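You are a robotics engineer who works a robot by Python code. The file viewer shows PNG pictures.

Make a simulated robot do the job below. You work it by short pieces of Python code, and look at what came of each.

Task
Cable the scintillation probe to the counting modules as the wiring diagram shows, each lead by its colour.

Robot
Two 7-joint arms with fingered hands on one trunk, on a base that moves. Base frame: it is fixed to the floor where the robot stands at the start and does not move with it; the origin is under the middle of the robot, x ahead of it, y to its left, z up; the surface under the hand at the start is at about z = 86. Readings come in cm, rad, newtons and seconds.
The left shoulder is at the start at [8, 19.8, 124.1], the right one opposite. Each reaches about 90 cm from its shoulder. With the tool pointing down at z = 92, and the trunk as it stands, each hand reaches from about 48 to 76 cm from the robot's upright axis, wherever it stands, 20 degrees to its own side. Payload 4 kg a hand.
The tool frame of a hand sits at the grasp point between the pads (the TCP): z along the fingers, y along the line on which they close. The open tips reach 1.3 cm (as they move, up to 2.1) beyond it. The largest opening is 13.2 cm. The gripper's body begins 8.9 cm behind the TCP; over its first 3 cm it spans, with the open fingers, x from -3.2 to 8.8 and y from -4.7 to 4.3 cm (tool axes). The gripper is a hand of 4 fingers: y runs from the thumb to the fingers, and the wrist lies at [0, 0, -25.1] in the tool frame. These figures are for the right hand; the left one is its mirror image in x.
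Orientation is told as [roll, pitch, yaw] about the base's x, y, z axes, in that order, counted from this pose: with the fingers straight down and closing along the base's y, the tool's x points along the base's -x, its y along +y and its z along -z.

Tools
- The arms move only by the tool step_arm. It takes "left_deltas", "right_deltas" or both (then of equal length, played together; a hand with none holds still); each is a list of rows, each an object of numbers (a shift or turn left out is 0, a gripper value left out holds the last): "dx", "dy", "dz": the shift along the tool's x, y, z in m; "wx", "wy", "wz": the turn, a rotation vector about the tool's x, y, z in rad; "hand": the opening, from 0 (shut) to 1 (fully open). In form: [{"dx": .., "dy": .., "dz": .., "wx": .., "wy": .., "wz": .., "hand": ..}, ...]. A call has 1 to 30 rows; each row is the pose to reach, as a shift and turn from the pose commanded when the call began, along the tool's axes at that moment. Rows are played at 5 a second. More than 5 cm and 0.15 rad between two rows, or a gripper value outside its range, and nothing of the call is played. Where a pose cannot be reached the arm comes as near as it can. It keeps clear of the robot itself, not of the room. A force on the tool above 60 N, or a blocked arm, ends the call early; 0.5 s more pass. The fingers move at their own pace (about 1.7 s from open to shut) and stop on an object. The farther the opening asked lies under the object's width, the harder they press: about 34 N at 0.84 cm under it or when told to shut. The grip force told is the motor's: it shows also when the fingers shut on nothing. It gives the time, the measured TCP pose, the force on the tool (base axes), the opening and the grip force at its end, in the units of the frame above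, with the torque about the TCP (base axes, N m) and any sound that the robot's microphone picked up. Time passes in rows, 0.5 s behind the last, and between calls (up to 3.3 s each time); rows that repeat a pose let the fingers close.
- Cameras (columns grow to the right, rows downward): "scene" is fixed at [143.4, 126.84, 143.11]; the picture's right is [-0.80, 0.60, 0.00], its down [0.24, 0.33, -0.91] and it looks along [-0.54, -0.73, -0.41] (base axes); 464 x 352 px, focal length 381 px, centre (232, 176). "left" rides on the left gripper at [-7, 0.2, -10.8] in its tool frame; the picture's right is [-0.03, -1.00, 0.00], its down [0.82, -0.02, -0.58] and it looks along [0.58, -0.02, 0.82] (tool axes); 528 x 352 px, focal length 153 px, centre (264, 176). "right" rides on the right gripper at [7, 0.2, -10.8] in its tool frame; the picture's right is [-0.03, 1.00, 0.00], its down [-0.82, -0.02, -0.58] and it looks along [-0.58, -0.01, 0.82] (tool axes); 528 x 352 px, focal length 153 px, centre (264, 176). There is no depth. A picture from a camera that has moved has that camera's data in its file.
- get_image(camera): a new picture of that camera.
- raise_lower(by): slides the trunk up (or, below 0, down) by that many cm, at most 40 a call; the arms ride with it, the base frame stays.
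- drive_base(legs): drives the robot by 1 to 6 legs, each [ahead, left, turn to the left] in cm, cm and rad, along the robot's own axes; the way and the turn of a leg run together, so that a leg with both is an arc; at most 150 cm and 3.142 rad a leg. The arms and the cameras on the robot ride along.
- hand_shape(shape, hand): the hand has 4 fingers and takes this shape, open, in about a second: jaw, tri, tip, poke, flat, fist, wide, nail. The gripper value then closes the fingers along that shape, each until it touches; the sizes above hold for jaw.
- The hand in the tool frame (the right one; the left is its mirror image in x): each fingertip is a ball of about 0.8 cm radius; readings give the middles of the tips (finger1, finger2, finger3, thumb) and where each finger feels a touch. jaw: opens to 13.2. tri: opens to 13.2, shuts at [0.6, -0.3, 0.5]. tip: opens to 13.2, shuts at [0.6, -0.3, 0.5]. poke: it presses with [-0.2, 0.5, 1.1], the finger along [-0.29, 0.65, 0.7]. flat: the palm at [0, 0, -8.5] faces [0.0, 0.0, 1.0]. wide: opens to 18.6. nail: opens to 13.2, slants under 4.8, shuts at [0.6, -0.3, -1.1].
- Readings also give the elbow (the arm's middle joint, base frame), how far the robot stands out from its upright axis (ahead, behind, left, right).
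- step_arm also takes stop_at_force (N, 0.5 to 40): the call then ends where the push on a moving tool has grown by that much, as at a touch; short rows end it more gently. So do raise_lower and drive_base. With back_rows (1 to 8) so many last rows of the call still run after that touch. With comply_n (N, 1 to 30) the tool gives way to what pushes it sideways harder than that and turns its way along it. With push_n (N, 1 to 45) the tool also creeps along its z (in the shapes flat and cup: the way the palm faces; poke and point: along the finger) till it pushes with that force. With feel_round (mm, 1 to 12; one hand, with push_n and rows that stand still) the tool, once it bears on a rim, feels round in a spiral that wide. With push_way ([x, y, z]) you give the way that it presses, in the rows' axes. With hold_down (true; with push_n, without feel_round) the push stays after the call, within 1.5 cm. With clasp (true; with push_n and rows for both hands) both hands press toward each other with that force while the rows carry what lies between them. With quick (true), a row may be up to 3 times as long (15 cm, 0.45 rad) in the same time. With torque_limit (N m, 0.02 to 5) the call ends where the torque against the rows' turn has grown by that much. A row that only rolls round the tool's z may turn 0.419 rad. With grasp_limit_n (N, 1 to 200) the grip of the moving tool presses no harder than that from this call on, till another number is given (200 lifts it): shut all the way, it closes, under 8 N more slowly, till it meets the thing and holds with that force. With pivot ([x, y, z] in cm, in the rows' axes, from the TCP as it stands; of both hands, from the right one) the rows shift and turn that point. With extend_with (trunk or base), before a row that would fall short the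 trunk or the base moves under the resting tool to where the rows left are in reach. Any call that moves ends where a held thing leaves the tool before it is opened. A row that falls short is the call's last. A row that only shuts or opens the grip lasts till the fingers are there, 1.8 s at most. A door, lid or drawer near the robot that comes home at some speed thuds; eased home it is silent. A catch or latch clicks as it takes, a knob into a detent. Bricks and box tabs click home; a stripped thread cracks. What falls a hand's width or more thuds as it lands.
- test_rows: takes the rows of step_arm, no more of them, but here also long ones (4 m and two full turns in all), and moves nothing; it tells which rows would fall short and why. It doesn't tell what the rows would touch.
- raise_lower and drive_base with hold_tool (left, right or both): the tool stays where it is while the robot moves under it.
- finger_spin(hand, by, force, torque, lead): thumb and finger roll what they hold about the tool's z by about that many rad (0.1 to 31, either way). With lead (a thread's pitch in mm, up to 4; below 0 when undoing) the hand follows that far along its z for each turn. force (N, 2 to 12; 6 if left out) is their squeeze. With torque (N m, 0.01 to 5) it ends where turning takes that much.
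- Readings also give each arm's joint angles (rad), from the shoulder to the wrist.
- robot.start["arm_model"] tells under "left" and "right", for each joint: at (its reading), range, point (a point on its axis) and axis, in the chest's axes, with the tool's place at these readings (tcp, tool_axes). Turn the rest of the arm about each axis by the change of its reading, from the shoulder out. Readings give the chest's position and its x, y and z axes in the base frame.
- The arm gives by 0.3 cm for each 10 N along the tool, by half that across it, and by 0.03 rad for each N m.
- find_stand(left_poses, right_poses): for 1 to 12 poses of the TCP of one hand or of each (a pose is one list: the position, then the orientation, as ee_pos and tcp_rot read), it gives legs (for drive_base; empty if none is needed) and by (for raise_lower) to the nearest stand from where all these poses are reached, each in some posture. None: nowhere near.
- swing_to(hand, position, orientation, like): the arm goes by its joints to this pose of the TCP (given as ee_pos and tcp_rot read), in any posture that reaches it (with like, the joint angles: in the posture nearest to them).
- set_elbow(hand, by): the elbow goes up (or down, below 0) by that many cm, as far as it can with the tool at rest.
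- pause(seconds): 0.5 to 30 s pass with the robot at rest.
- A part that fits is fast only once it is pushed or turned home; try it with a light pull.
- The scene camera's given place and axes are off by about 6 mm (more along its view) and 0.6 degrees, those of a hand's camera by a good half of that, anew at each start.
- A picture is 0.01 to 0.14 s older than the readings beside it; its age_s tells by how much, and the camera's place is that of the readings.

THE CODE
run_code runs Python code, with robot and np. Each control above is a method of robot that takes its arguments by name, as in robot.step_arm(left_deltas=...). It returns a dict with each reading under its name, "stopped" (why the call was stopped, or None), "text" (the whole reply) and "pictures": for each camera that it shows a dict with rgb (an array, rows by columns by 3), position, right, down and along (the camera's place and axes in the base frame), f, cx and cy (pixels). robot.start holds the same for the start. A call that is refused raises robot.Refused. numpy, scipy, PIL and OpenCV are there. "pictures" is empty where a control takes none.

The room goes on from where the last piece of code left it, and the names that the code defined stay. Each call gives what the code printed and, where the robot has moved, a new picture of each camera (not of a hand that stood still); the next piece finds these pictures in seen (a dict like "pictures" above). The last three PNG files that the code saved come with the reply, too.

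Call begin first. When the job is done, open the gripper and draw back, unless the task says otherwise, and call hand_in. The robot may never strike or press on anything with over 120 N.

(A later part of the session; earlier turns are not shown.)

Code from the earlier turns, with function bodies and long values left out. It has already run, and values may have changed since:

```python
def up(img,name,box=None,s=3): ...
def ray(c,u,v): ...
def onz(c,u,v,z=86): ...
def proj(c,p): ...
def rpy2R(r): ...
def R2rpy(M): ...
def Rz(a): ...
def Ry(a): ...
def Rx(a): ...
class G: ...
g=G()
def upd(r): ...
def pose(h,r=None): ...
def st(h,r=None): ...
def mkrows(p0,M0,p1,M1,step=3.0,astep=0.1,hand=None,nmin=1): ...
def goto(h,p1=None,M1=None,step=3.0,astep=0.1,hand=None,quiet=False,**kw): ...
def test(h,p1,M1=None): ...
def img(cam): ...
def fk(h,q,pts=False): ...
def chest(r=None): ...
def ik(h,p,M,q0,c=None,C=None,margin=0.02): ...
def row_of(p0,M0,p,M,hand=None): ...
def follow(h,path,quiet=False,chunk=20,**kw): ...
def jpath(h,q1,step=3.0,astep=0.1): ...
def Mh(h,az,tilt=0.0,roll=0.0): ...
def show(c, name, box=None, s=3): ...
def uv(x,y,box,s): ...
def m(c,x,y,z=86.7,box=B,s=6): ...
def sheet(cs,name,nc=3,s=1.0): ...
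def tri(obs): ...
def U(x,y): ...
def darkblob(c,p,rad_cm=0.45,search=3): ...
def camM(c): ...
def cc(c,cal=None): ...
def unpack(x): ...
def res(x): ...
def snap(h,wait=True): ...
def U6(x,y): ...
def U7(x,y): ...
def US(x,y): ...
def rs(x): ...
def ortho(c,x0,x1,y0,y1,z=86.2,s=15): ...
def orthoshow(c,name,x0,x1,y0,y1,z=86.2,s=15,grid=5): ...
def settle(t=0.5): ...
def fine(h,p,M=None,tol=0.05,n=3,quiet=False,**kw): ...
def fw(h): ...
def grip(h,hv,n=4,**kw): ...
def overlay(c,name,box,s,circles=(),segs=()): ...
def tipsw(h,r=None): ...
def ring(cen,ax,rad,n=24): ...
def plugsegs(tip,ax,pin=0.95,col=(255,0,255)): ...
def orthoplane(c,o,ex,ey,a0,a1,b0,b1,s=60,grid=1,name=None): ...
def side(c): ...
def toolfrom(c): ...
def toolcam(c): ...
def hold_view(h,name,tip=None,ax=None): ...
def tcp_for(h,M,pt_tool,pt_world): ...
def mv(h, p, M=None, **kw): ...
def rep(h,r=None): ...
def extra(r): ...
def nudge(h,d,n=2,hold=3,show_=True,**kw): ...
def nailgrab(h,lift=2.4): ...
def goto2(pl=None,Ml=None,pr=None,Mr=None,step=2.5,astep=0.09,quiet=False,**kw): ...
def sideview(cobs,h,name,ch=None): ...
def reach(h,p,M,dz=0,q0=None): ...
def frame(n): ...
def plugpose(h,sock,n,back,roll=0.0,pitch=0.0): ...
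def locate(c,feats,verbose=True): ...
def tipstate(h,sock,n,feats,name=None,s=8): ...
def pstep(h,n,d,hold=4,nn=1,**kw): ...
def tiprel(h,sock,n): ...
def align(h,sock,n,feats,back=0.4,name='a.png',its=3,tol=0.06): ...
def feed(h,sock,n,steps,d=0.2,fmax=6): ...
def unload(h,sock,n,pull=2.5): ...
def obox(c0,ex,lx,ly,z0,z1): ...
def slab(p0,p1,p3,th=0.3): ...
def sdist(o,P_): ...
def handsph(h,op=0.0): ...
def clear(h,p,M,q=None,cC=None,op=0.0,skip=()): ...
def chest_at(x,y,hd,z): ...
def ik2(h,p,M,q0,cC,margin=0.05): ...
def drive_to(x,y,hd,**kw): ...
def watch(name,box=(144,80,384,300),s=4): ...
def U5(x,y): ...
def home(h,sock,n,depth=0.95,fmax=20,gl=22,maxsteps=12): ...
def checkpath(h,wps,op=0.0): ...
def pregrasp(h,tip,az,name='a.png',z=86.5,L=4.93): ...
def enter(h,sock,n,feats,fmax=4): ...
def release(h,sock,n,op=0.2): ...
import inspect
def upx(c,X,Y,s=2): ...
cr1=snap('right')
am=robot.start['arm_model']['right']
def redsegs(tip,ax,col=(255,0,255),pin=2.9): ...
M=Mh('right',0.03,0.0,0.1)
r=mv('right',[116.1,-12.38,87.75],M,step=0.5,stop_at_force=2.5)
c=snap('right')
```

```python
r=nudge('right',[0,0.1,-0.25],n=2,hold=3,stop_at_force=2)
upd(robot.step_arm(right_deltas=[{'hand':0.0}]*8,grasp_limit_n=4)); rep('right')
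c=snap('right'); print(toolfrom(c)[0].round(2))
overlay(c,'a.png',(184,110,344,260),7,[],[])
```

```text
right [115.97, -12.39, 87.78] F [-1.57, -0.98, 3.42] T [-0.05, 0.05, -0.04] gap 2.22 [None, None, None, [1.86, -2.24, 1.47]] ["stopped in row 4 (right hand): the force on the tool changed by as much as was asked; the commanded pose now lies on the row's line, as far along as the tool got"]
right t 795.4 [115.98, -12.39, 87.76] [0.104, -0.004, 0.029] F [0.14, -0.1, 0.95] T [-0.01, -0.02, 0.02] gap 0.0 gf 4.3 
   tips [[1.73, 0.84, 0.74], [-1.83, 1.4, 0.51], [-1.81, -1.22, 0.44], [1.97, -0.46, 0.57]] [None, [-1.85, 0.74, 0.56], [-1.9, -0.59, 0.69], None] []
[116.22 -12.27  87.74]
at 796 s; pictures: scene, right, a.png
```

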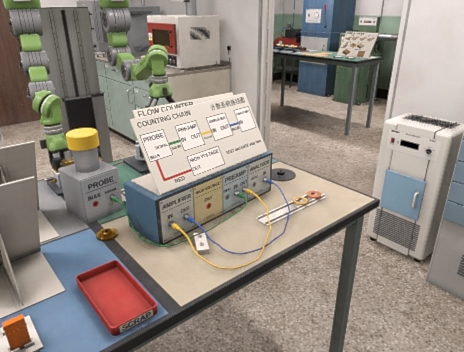

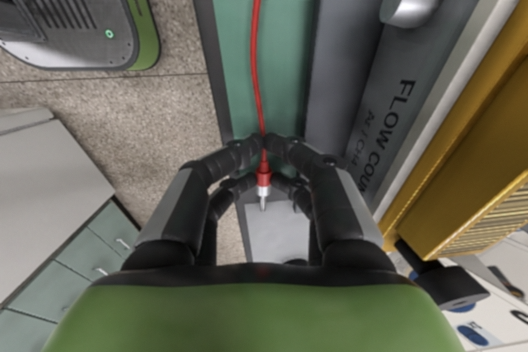

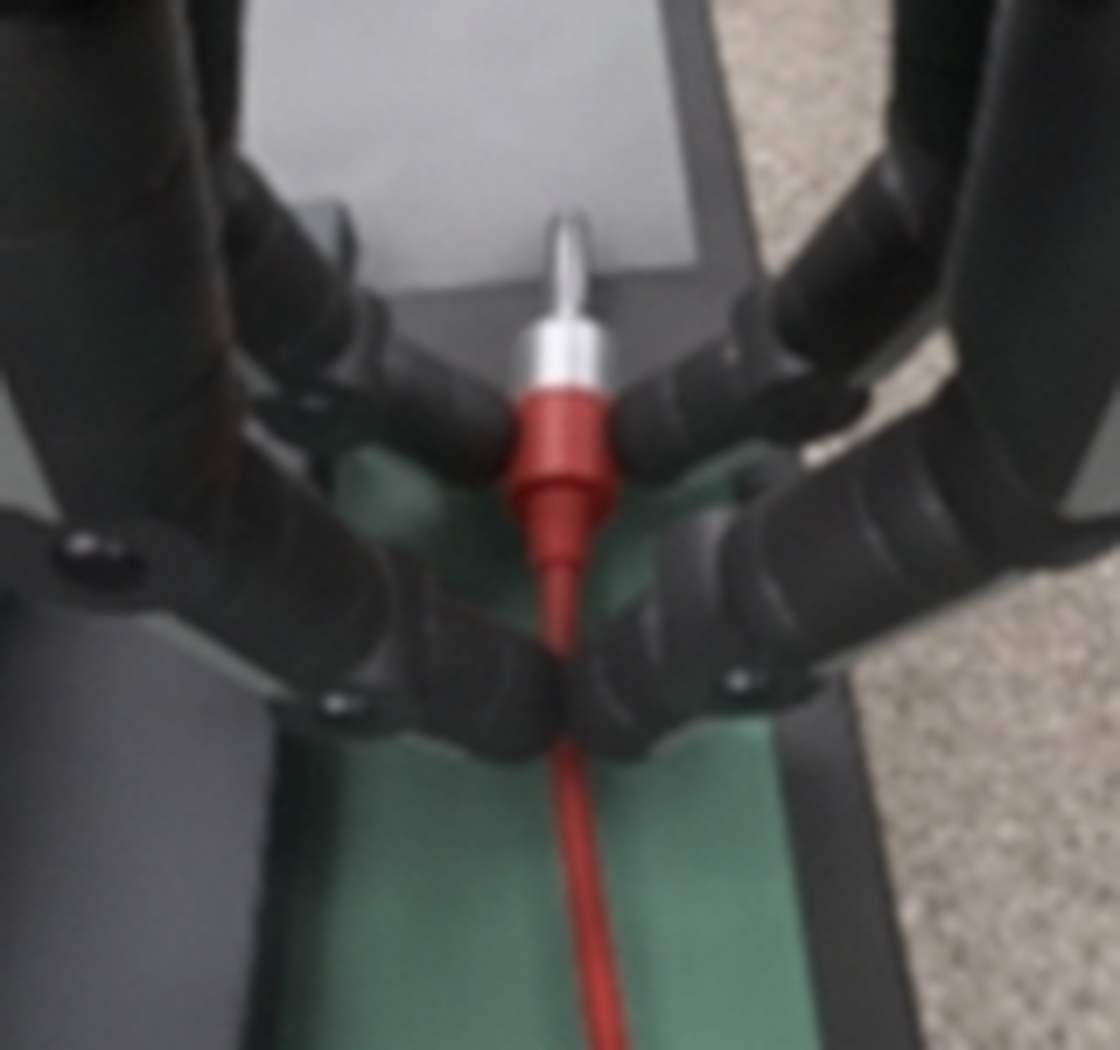

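```python
nudge('right',[0,0,0.4],n=2,hold=1)
p,M=pose('right')
goto('right',p+[9,0.35,0],M,step=0.7,stop_at_force=4); rep('right')
goto('left',[72,-20,97],Mh('left',1.571))
cl=snap('left'); orthoshow(cl,'a.png',60,86,-20,-2,z=86.8,s=42,grid=1)
c=snap('right'); overlay(c,'b.png',(184,110,344,260),6,[],[])
```

```text
right [116.01, -12.31, 88.02] F [0.5, -0.7, 0.4] T [-0.01, -0.02, -0.04] gap 0.0 [None, [-1.82, 0.8, 0.7], [-1.96, -0.55, 0.72], None] []
right t 801.4 p [125.08, -11.9, 87.88] rot [0.104, -0.003, 0.029] F [0.1, -0.3, 0.1] T [0.02, 0.01, 0.0] gap 0.0 gf 3.9 stop None
  err [ 0.07  0.06 -0.14] 0.0 q [0.349, 0.422, 0.353, 0.939, 2.529, 1.974, 2.128]
right t 801.4 [125.08, -11.9, 87.88] [0.104, -0.003, 0.029] F [0.1, -0.3, 0.1] T [0.02, 0.01, 0.0] gap 0.0 gf 3.9 
   tips [[1.73, 0.84, 0.74], [-1.83, 1.4, 0.51], [-1.81, -1.22, 0.44], [1.97, -0.46, 0.57]] [None, [-1.78, 0.79, 0.67], [-1.87, -0.65, 0.67], None] []
left t 802.3 p [71.97, -19.87, 97.14] rot [-0.003, -0.002, -1.569] F [0.0, -0.1, 0.2] T [-0.03, 0.02, -0.02] gap 7.88 gf 0.0 stop None
  err [-0.03  0.13  0.14] 0.004 q [-0.091, -0.091, 1.079, 0.972, 2.103, 2.566, 0.614]
at 803 s; pictures: scene, right, left, a.png, b.png
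```

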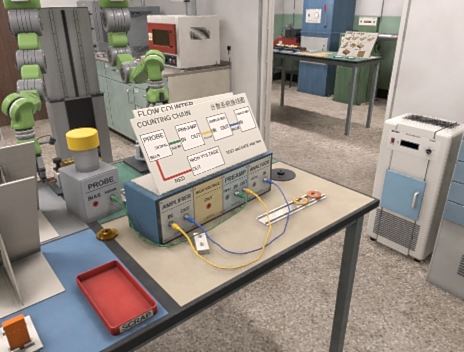

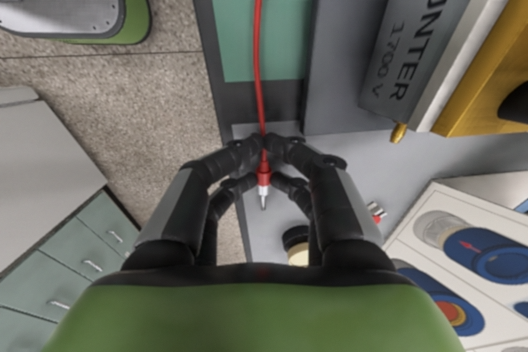

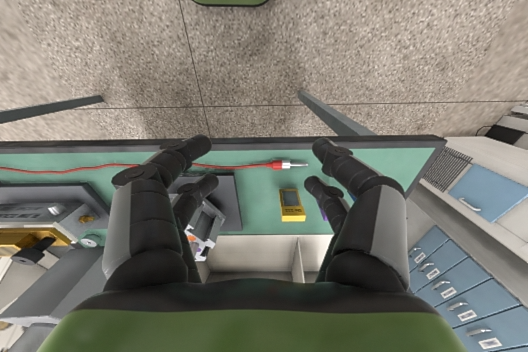

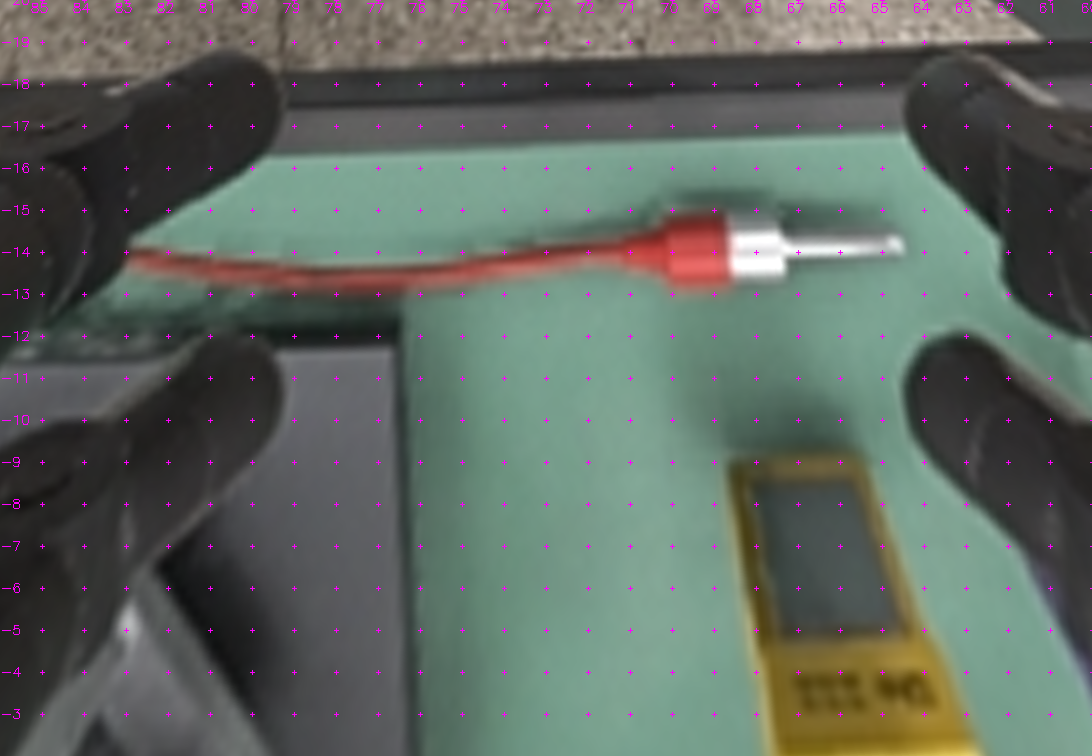

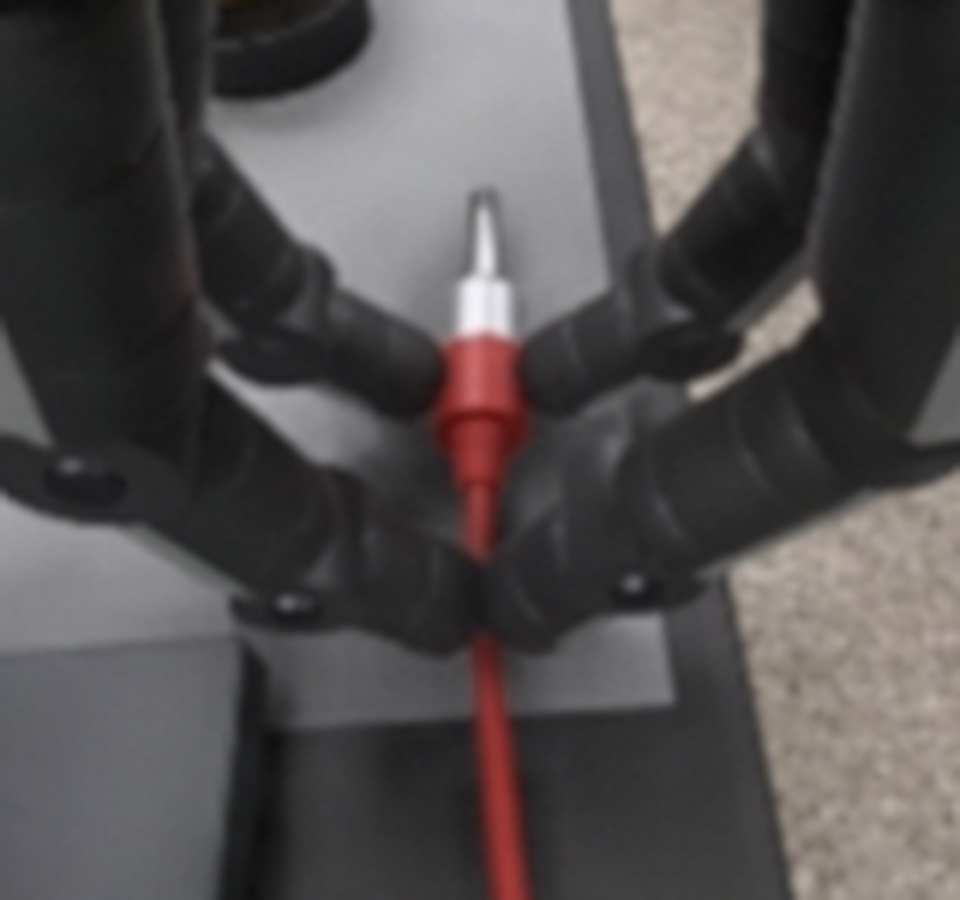

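```python
p,M=pose('right')
goto('right',p+[1.6,0.1,0],M,step=0.5,stop_at_force=4,quiet=True)
nudge('right',[0,0,-0.2],n=2,hold=2)
grip('right',0.18,n=5)
nudge('right',[0,0,4],n=4,hold=1)
upd(robot.hand_shape(shape='nail',hand='right'))
grip('right',0.16,n=8)
p,M=pose('right'); goto('right',[p[0],p[1],90.5],Mh('right',0.03),step=1)
c=snap('right'); orthoshow(c,'b.png',119,139,-18,-2,z=86.8,s=50,grid=1)
cl=snap('left',False); orthoshow(cl,'a.png',60,86,-20,-2,z=86.8,s=42,grid=1)
```

```text
right [126.65, -11.72, 87.64] F [0.01, 0.24, 0.13] T [0.01, -0.02, -0.01] gap 0.0 [None, [-1.77, 0.77, 0.67], [-1.86, -0.53, 0.71], None] []
right t 807.7 p [126.66, -11.73, 87.63] rot [0.104, -0.003, 0.029] F [0.0, -0.2, 0.6] T [0.01, -0.02, -0.03] gap 2.48 gf 0.0 stop None
  tips [[1.78, 1.98, 0.44], [-1.85, 1.97, 0.49], [-1.82, -2.01, 0.48], [1.92, -2.06, 0.53]] []
right [126.77, -11.64, 91.91] F [0.4, 0.0, 0.6] T [0.01, 0.01, -0.01] gap 2.48 None []
right t 813.8 p [126.78, -11.63, 91.88] rot [0.104, -0.003, 0.029] F [0.4, 0.4, 0.5] T [0.0, 0.0, 0.03] gap 2.05 gf 0.1 stop None
  tips [[1.81, 1.9, -1.09], [-1.89, 1.75, -1.14], [-1.82, -1.78, -1.07], [1.9, -1.82, -1.1]] []
right t 814.8 p [126.64, -11.74, 90.41] rot [0.0, 0.004, 0.029] F [-0.5, 0.1, 0.8] T [0.01, 0.02, -0.01] gap 2.05 gf 0.1 stop None
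  err [-0.14 -0.11 -0.09] 0.004 q [0.361, 0.56, 0.346, 0.794, 2.428, 2.101, 2.046]
at 815 s; pictures: scene, right, b.png, a.png
```

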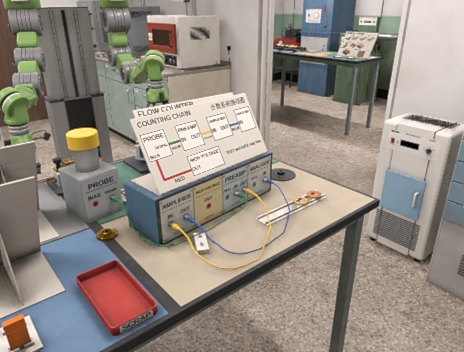

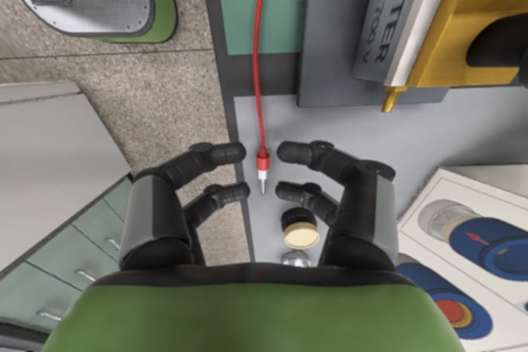

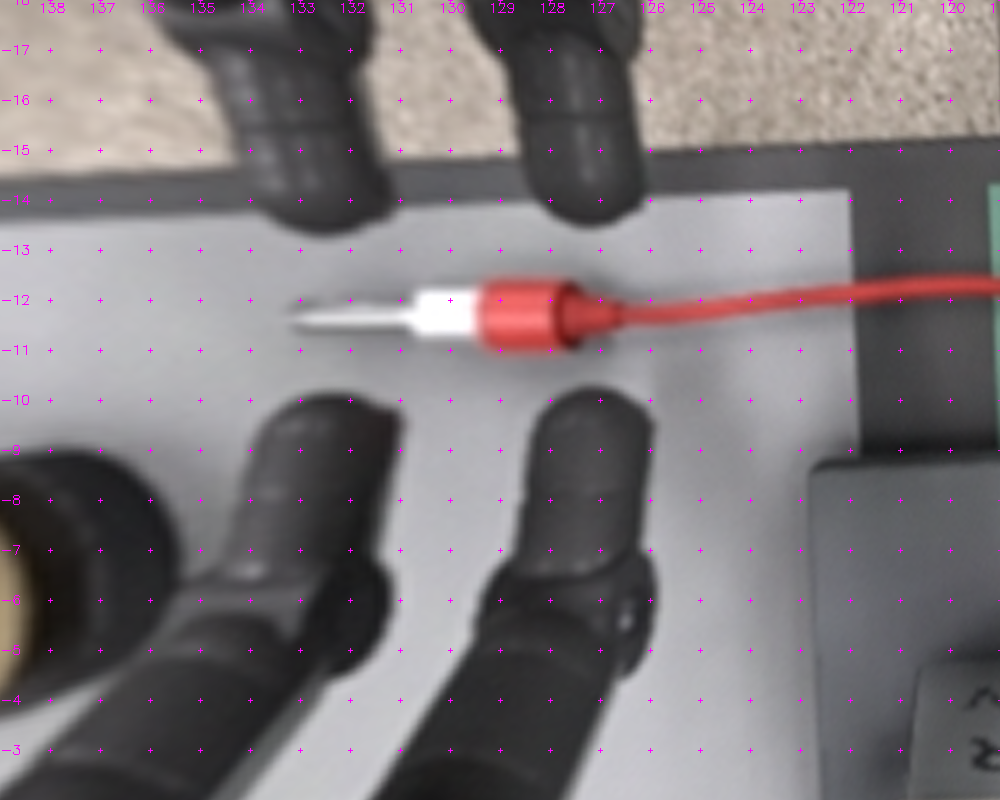

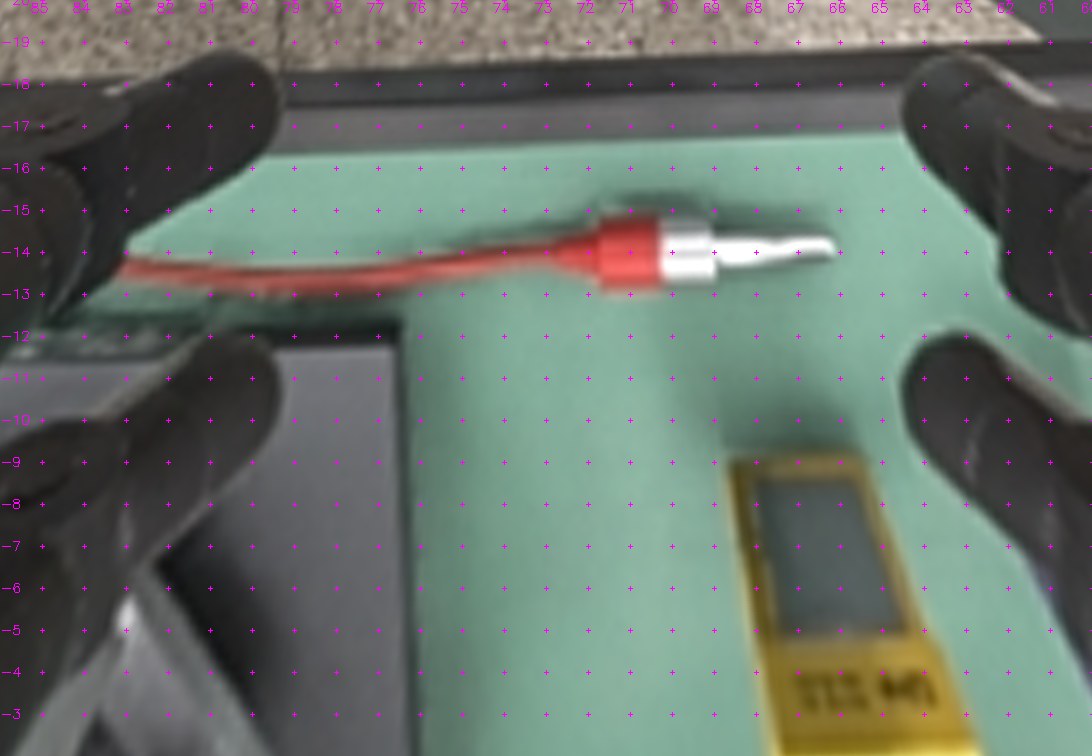

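```python
plugsegs_std=plugsegs
def plugsegs(tip,ax,pin=2.8,col=(255,0,255)):
    tip=np.array(tip,float); ax=np.array(ax,float)/np.linalg.norm(ax); f=tip-pin*ax
    return [(ring(f,ax,0.63),col),(ring(f-1.25*ax,ax,0.72),col),(ring(f-2.75*ax,ax,0.72),col),(ring(f-3.75*ax,ax,0.28),col),([tip,f],col)]
pregrasp('right',[133.35,-11.66],0.01,'a.png',z=86.5,L=6.7)
```

```text
cam pose [126.9  -11.74  86.56]
right t 818.8 [126.75, -11.58, 86.57] [0.001, 0.0, 0.012] F [-0.04, -0.02, -0.73] T [0.05, 0.03, 0.01] gap 2.05 gf 0.0 
   tips [[1.81, 1.9, -1.09], [-1.89, 1.75, -1.14], [-1.82, -1.78, -1.07], [1.9, -1.82, -1.1]] None []
at 819 s; pictures: scene, right, a.png
```

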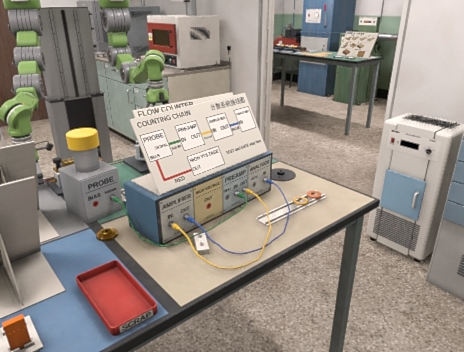

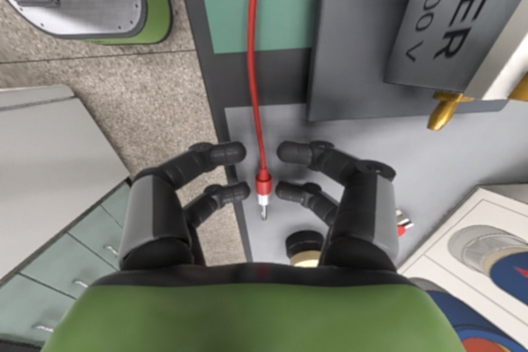

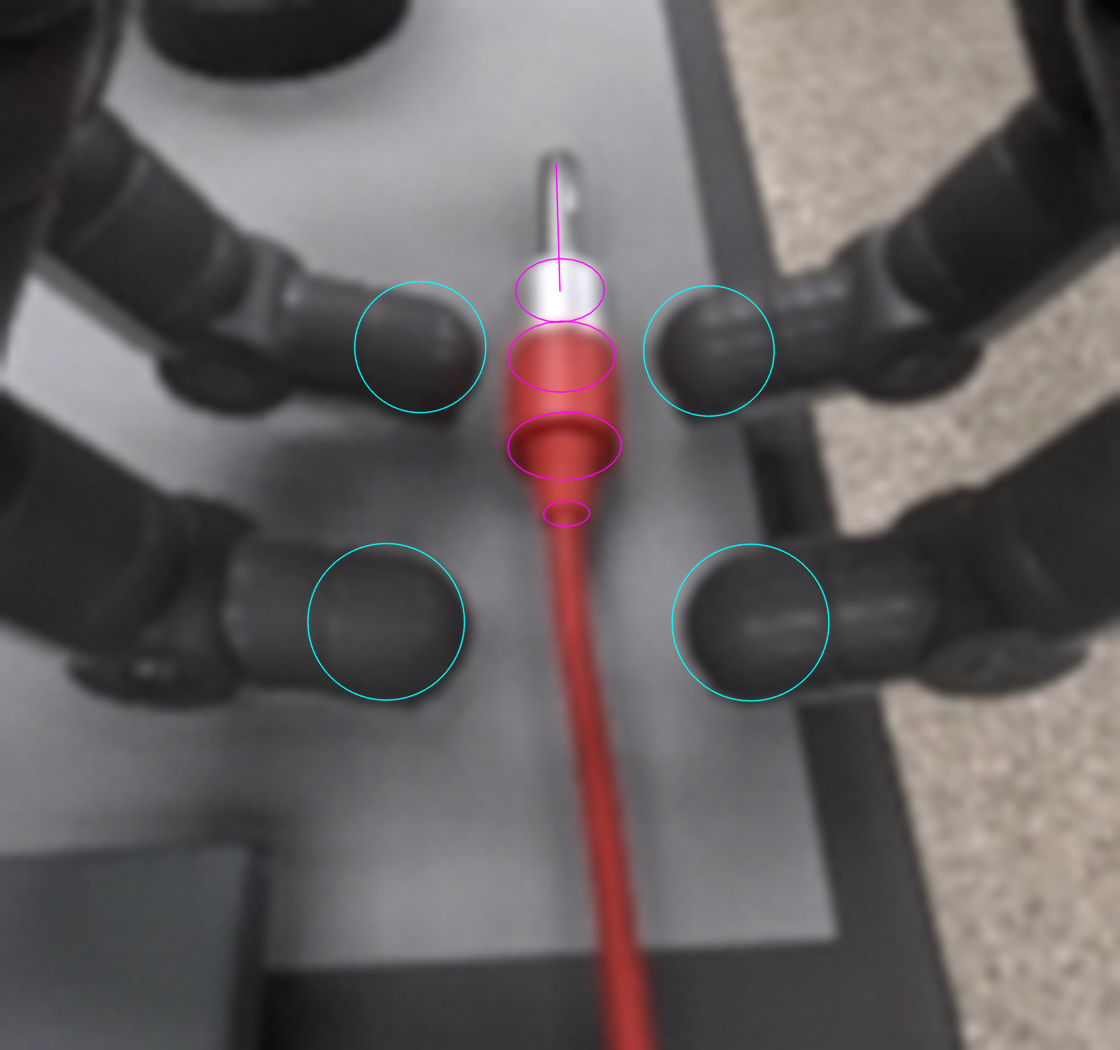

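```python
nudge('right',[0,0,-0.5],n=2,hold=1,stop_at_force=3)
nailgrab('right',1.5)
upd(robot.step_arm(right_deltas=[{'hand':0.0}]*5,grasp_limit_n=15)); rep('right')
ch=hold_view('right','a.png',np.array([-6.65,0,-0.85]),np.array([-1.,0,0]))
```

```text
right [126.61, -11.55, 86.18] F [-1.0, -0.3, 0.1] T [-0.02, 0.03, 0.02] gap 2.05 None []
right t 821.8 [126.58, -11.54, 85.65] [0.001, -0.002, 0.012] F [0.49, -0.23, 2.63] T [0.02, -0.03, -0.03] gap 2.18 gf 0.1 
   tips [[1.81, 1.9, -1.09], [-1.74, 1.87, -1.06], [-1.85, -1.86, -1.12], [1.85, -1.82, -1.15]] [[1.89, 1.65, -0.38], [-1.91, 1.81, -0.29], [-1.91, -1.8, -0.3], [1.83, -1.94, -0.18]] []
right t 823.5 [126.59, -11.42, 85.66] [0.005, 0.003, 0.01] F [-0.17, 0.17, 3.36] T [0.01, 0.03, -0.04] gap 0.5 gf 5.3 
   tips [[1.85, 0.65, -0.97], [-1.84, 1.27, -1.16], [-1.77, -1.42, -1.12], [1.81, -0.91, -1.11]] [[1.82, 0.79, -0.32], [-1.97, 0.75, -1.07], [-1.77, -0.75, -0.98], [1.77, -0.9, -0.34]] []
right [126.61, -11.52, 87.01] F [-0.27, -0.1, -0.09] T [0.01, 0.01, 0.05] gap 0.47 [None, [-1.94, 0.67, -1.05], [-1.8, -0.86, -0.97], None] []
right t 826.1 [126.6, -11.52, 87.01] [0.0, 0.003, 0.012] F [0.12, -0.29, -0.36] T [0.0, -0.02, 0.0] gap 0.4 gf 10.2 
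   tips [[1.79, 0.55, -1.16], [-1.74, 1.19, -1.18], [-1.8, -1.37, -1.19], [1.71, -0.82, -1.17]] [None, [-1.94, 0.7, -1.08], [-1.82, -0.76, -1.07], None] []
right t 827.3 [126.61, -11.52, 87.01] [0.0, 0.003, 0.012] F [-0.03, -0.19, -0.03] T [0.02, 0.01, -0.04] gap 0.34 gf 15.4 
   tips [[1.79, 0.55, -1.16], [-1.74, 1.19, -1.18], [-1.8, -1.37, -1.19], [1.71, -0.82, -1.17]] [None, [-1.89, 0.71, -1.18], [-1.81, -0.8, -1.11], None] []
at 827 s; pictures: scene, right, a.png
```

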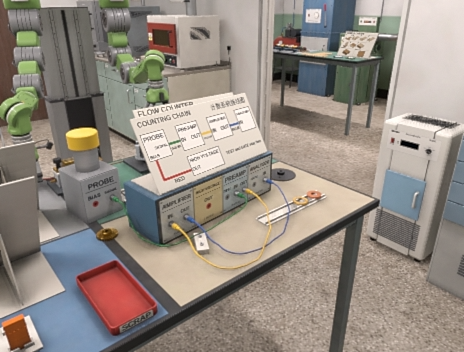

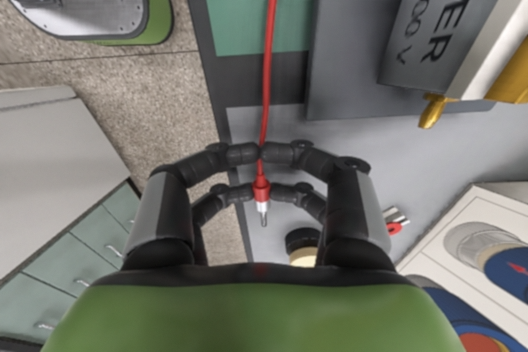

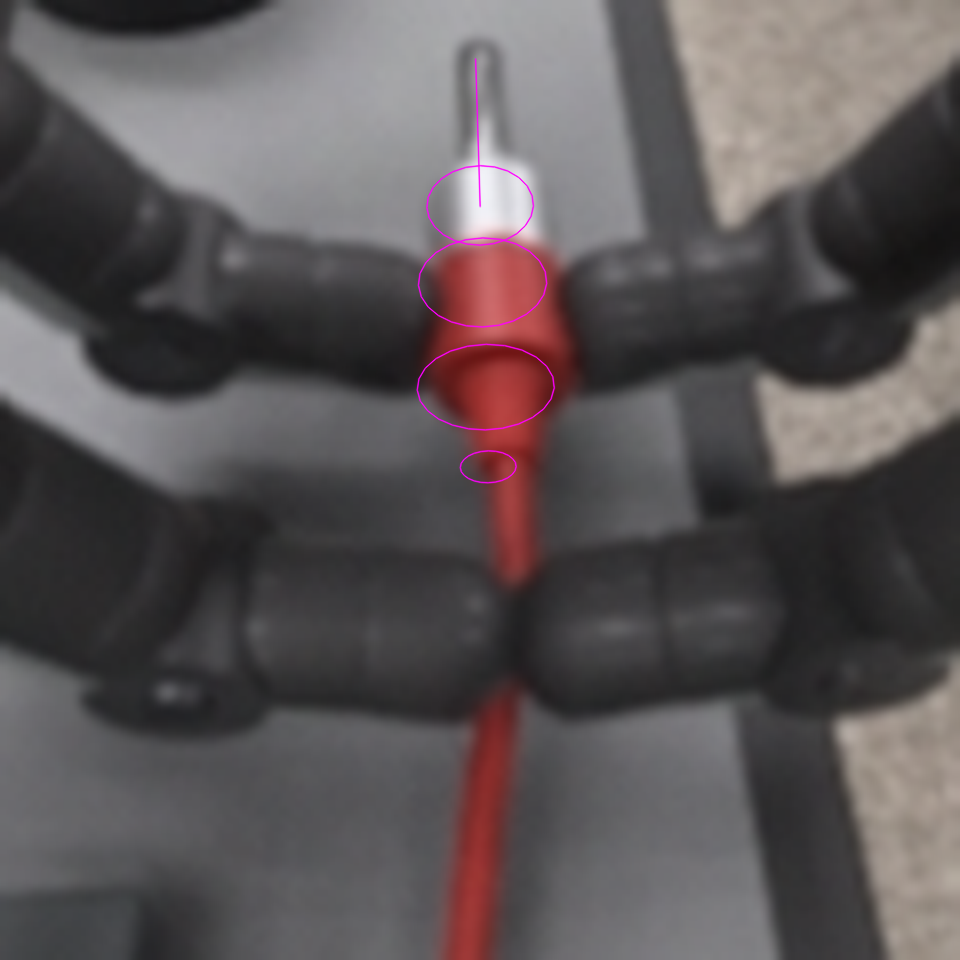

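```python
g.tip['right']=(np.array([-6.7,-0.03,-0.95]),np.array([-1.,0.03,0]))
cl=snap('left',False); orthoshow(cl,'c.png',60,86,-20,-2,z=86.8,s=36,grid=1)
grip('left',0.16,n=7)
goto('left',[73,-18,100],Mh('left',np.pi+0.035))
goto('left',[72.9,-13.9,95],Mh('left',np.pi+0.035),step=1.2,stop_at_force=3)
cl=snap('left'); show(cl,'a.png',None,2); orthoshow(cl,'b.png',60,82,-20,-2,z=86.8,s=46,grid=1)
```

```text
left t 830.1 p [71.91, -19.87, 97.17] rot [-0.001, 0.0, -1.569] F [0.4, 0.9, -0.4] T [-0.01, -0.02, -0.01] gap 1.91 gf 0.0 stop None
  tips [[-1.82, 1.74, -1.08], [1.66, 1.81, -1.12], [1.8, -1.83, -1.1], [-1.92, -1.92, -1.19]] ['right_touch: [-, [-1.92, 0.71, -1.22], [-1.82, -0.8, -1.04], -]']
left t 834.0 p [73.07, -18.11, 99.93] rot [0.001, 0.001, 0.031] F [-0.2, -0.5, -0.1] T [0.02, -0.02, 0.02] gap 1.91 gf 0.1 stop None
  err [ 0.07 -0.11 -0.07] 0.004 q [-0.112, 0.003, 1.056, 0.934, 2.047, 2.637, 2.18]
left t 837.1 p [73.08, -13.91, 95.03] rot [-0.003, 0.0, 0.037] F [0.3, 0.0, -0.9] T [0.01, 0.02, 0.01] gap 1.91 gf 0.1 stop None
  err [ 0.18 -0.01  0.03] 0.004 q [-0.101, 0.248, 0.707, 0.911, 2.248, 2.379, 2.375]
at 838 s; pictures: scene, left, c.png, a.png, b.png
```

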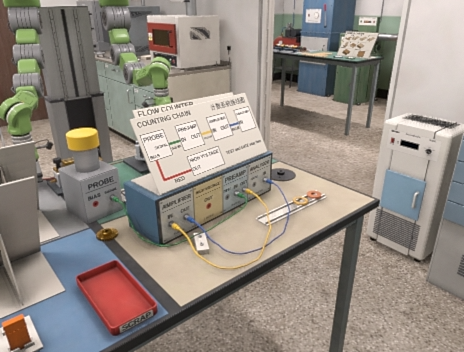

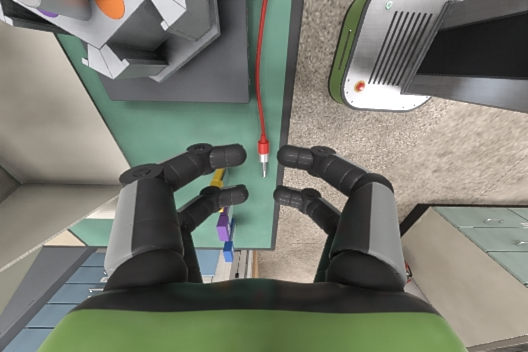

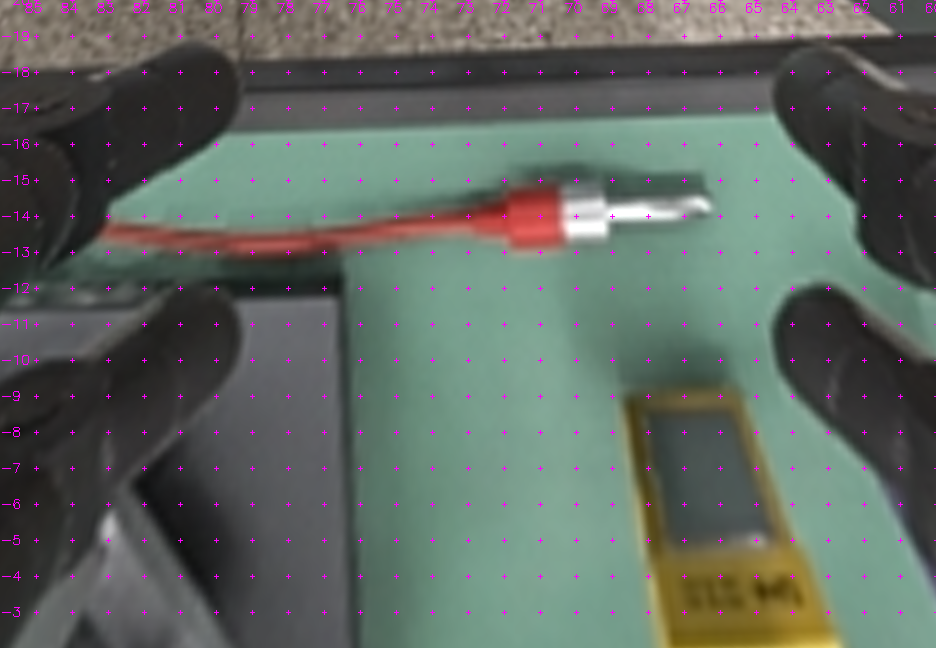

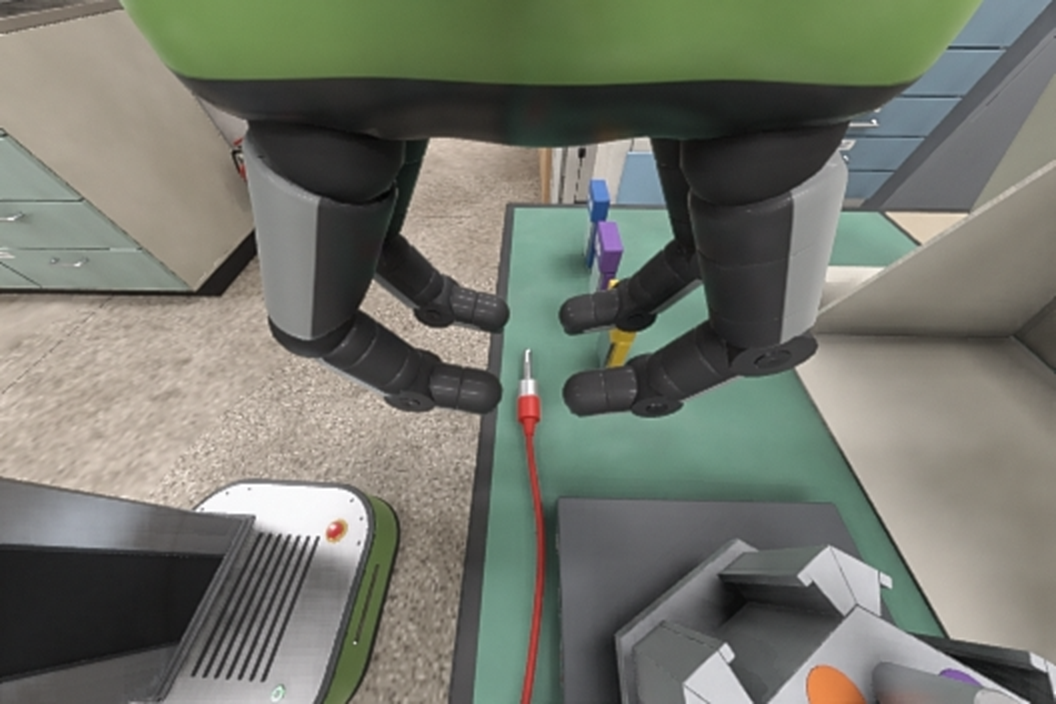

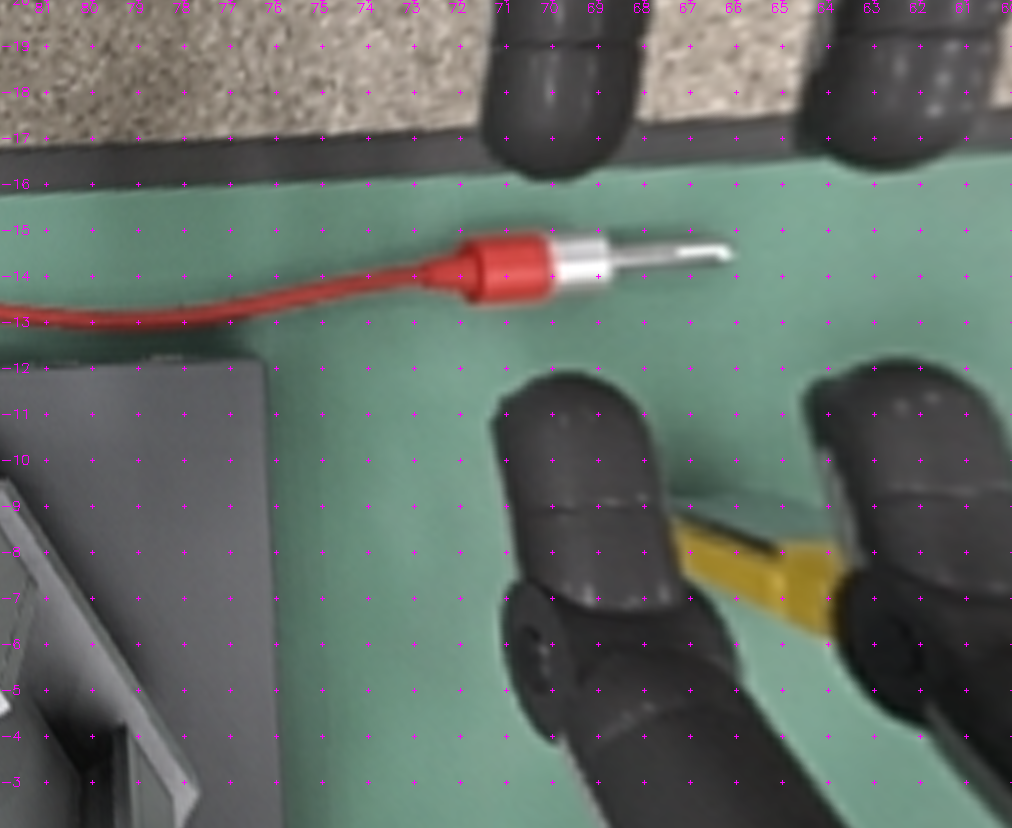

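```python
M=Mh('left',np.pi+0.035)
r=mv('left',[72.85,-14.08,90.0],M,step=0.7,stop_at_force=2); print(extra(r))
c=snap('left'); print(toolfrom(c)[0].round(2),pose('left')[0]); show(c,'b.png',(164,80,404,260),4.5)
```

```text
[]
[ 72.75 -14.18  90.05] [ 72.88 -14.09  90.02]
at 841 s; pictures: scene, left, b.png
```

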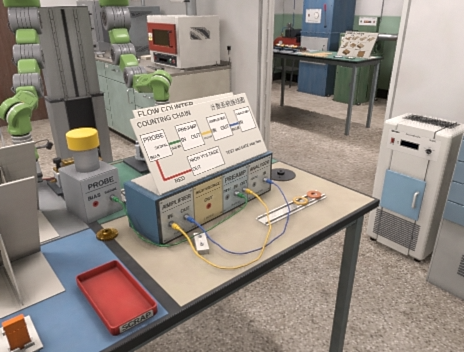

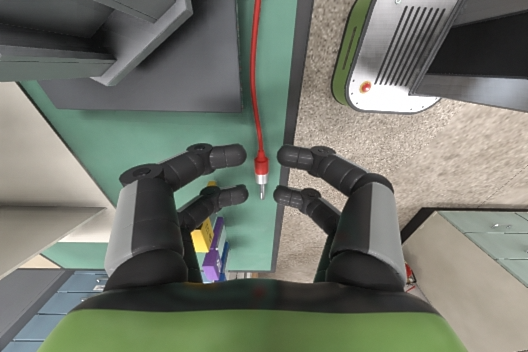

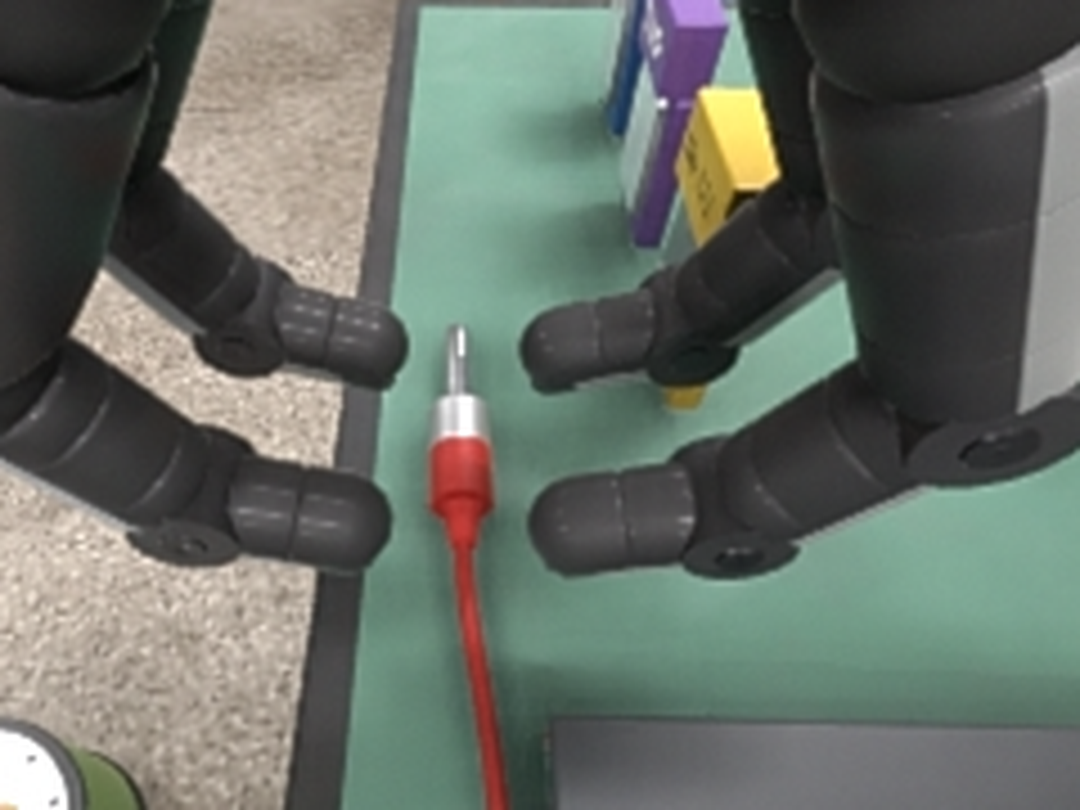

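```python
def ray(c,u,v):
    d=c['along']+c['right']*(u-c['cx'])/c['f']+c['down']*(v-c['cy'])/c['f']; return d/np.linalg.norm(d)
def upb(X,Y,box,s): return 528-(box[0]+X/s),352-(box[1]+Y/s)
bx=(164,80,404,260)
b1=onz(c,*upb(668,408,bx,4.5),z=86.05); b2=onz(c,*upb(698,407,bx,4.5),z=86.05); print('base',b1.round(2),b2.round(2))
for X,Y,yy in ((735,190,b1[1]),(700,88,b1[1]-0.1)):
    d=ray(c,*upb(X,Y,bx,4.5)); t=(yy-c['position'][1])/d[1]; print('top',(c['position']+t*d).round(2))
print('plate',onz(c,*upb(555,717,bx,4.5),z=86.8).round(2))
p,M=pose('left'); print([ (n,(p+M@np.array(t)).round(1).tolist(),r_) for n,t,r_ in handsph('left',1.0) if (p+M@np.array(t))[1]>-13 and n in('dip','mid','pip','prox')])
```

```text
Traceback (most recent call last):
  File "code117", line 5, in <module>
    b1=onz(c,*upb(668,408,bx,4.5),z=86.05); b2=onz(c,*upb(698,407,bx,4.5),z=86.05); print('base',b1.round(2),b2.round(2))
  File "code2", line 6, in onz
    o,d=ray(c,u,v); return o+d*(z-o[2])/d[2]
    ^^^
ValueError: too many values to unpack (expected 2)
at 841 s; pictures: none, as the robot has not moved
```

```python
def ray(c,u,v):
    d=c['along']+c['right']*(u-c['cx'])/c['f']+c['down']*(v-c['cy'])/c['f']; return np.array(c['position']),d/np.linalg.norm(d)
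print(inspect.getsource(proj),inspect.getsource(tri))
b1=onz(c,*upb(668,408,bx,4.5),z=86.05); b2=onz(c,*upb(698,407,bx,4.5),z=86.05); print('base',b1.round(2),b2.round(2))
for X,Y,yy in ((735,190,b1[1]),(700,88,b1[1]-0.1)):
    o,d=ray(c,*upb(X,Y,bx,4.5)); t=(yy-o[1])/d[1]; print('top',(o+t*d).round(2))
print('plate',onz(c,*upb(555,717,bx,4.5),z=86.8).round(2))
p,M=pose('left'); print([ (n,(p+M@np.array(t)).round(1).tolist(),r_) for n,t,r_ in handsph('left',1.0) if (p+M@np.array(t))[1]>-13 and n in('dip','mid','pip','prox')])
```

```text
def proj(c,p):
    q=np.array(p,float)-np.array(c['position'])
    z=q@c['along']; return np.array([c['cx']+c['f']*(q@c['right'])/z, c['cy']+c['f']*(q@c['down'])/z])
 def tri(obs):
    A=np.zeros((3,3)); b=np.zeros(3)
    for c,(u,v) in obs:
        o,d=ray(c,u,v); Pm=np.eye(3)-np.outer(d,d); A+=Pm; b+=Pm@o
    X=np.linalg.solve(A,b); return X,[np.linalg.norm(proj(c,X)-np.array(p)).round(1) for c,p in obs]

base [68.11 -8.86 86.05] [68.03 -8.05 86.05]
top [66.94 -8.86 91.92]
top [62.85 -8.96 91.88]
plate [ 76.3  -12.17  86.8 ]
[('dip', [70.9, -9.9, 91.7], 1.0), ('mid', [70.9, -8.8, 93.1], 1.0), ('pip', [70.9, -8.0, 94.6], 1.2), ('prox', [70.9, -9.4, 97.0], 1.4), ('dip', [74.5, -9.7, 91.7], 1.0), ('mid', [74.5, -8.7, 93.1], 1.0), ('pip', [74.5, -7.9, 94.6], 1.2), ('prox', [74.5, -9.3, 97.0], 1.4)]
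at 841 s; pictures: none, as the robot has not moved
```

```python
M=Mh('left',np.pi+0.045)
r=mv('left',[72.8,-14.1,86.5],M,step=0.6,stop_at_force=2.5); print(extra(r))
c=snap('left'); pc=toolfrom(c)[0]; print(pc.round(2),pose('left')[0])
overlay(toolcam(c),'a.png',(184,110,344,260),7,[(q,0.8,(0,255,255)) for q in g.last['left_fingertips']],plugsegs(fw('left')*6.7+[0,0,(pc[2]+pose('left')[0][2])/2-86.75],fw('left')));
```

```text
[]
[ 72.9  -14.06  86.59] [ 72.88 -13.99  86.58]
at 844 s; pictures: scene, left, a.png
```

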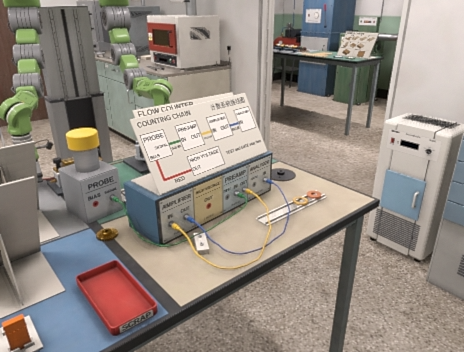

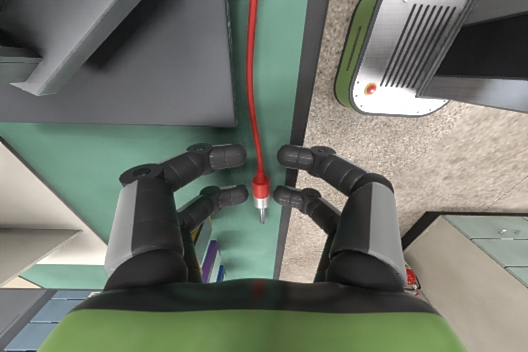

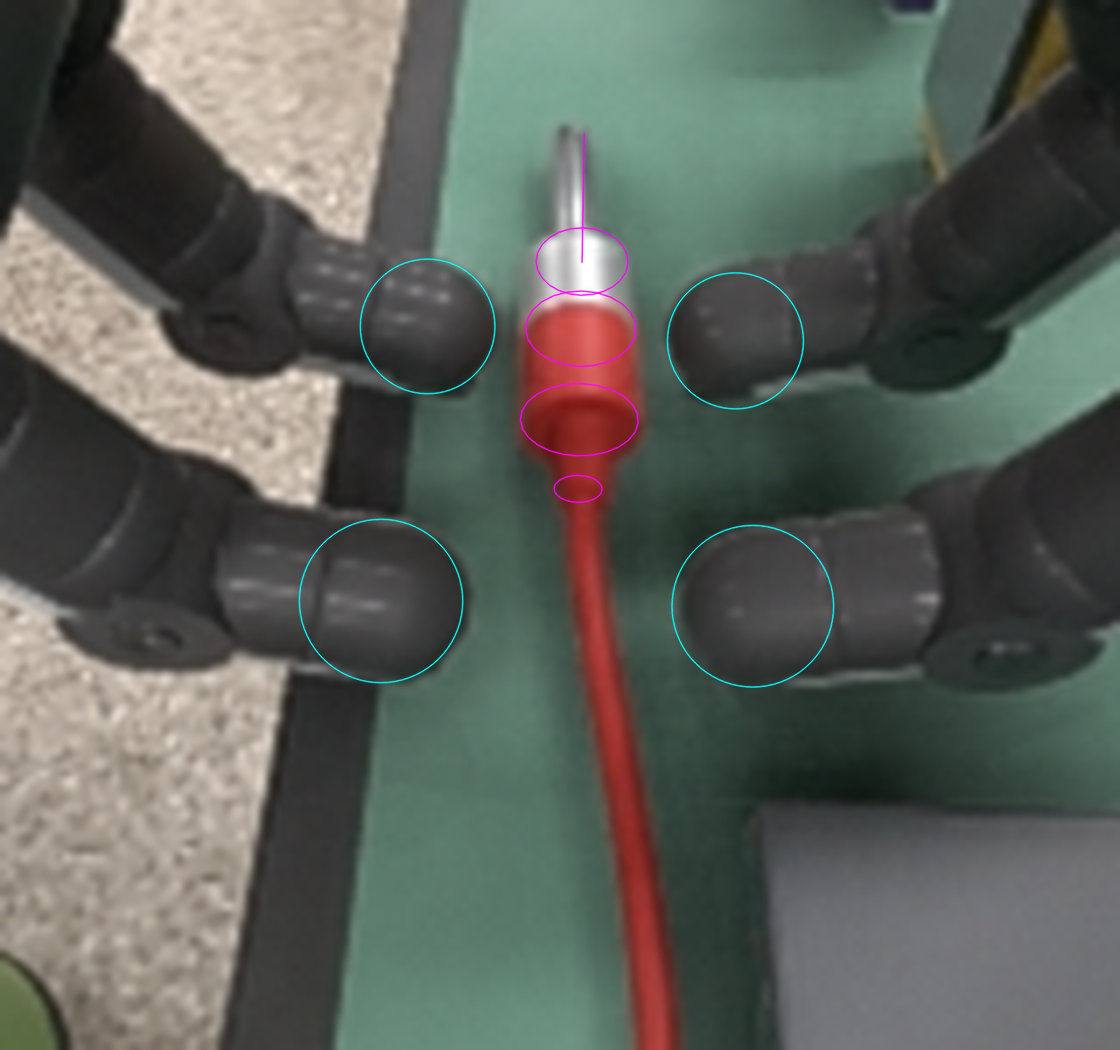

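```python
nudge('left',[0.03,-0.03,-0.5],n=2,hold=1,stop_at_force=3)
nailgrab('left',1.5)
upd(robot.step_arm(left_deltas=[{'hand':0.0}]*5,grasp_limit_n=15)); rep('left')
ch=hold_view('left','a.png',np.array([6.65,0,-0.9]),np.array([1.,0,0]))
```

```text
left [72.83, -14.05, 86.11] F [-0.4, 1.0, -0.2] T [0.03, -0.02, 0.02] gap 1.91 None []
left t 846.7 [72.82, -14.1, 85.68] [0.002, -0.006, 0.037] F [0.24, -0.48, 2.04] T [-0.02, 0.01, -0.03] gap 2.13 gf 0.0 
   tips [[-1.8, 1.9, -1.02], [1.66, 1.81, -1.12], [1.8, -1.83, -1.1], [-1.92, -1.92, -1.19]] [None, [1.99, 1.58, -0.31], [2.01, -1.68, -0.27], [-1.71, -1.83, -0.4]] []
left t 848.4 [72.83, -14.05, 85.68] [0.003, -0.007, 0.038] F [-0.32, 0.0, 3.43] T [-0.01, -0.05, 0.02] gap 0.46 gf 4.8 
   tips [[-1.85, 0.57, -1.11], [1.85, 1.29, -1.08], [1.72, -1.32, -1.14], [-1.87, -0.94, -1.16]] [[-1.91, 0.64, -0.42], [1.94, 0.63, -1.07], [1.78, -0.83, -1.11], [-1.86, -0.87, -0.32]] []
left [72.8, -14.12, 86.99] F [0.02, -0.03, -0.24] T [0.0, -0.02, 0.04] gap 0.44 [None, [1.78, 0.69, -1.11], [1.83, -0.74, -1.16], None] []
left t 851.0 [72.81, -14.11, 86.97] [0.002, -0.004, 0.037] F [0.14, -0.12, -0.13] T [0.0, 0.01, -0.02] gap 0.37 gf 9.8 
   tips [[-1.85, 0.57, -1.11], [1.85, 1.29, -1.08], [1.81, -1.25, -1.21], [-1.81, -0.84, -1.09]] [None, [1.82, 0.78, -1.16], [1.79, -0.71, -1.16], None] []
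left t 852.1 [72.81, -14.11, 86.97] [0.002, -0.004, 0.037] F [0.0, 0.07, -0.16] T [0.02, -0.01, 0.02] gap 0.28 gf 15.4 
   tips [[-1.76, 0.5, -1.16], [1.82, 1.24, -1.18], [1.81, -1.25, -1.21], [-1.85, -0.8, -1.09]] [None, [1.72, 0.69, -1.25], [1.84, -0.72, -1.18], None] []
at 852 s; pictures: scene, left, a.png
```

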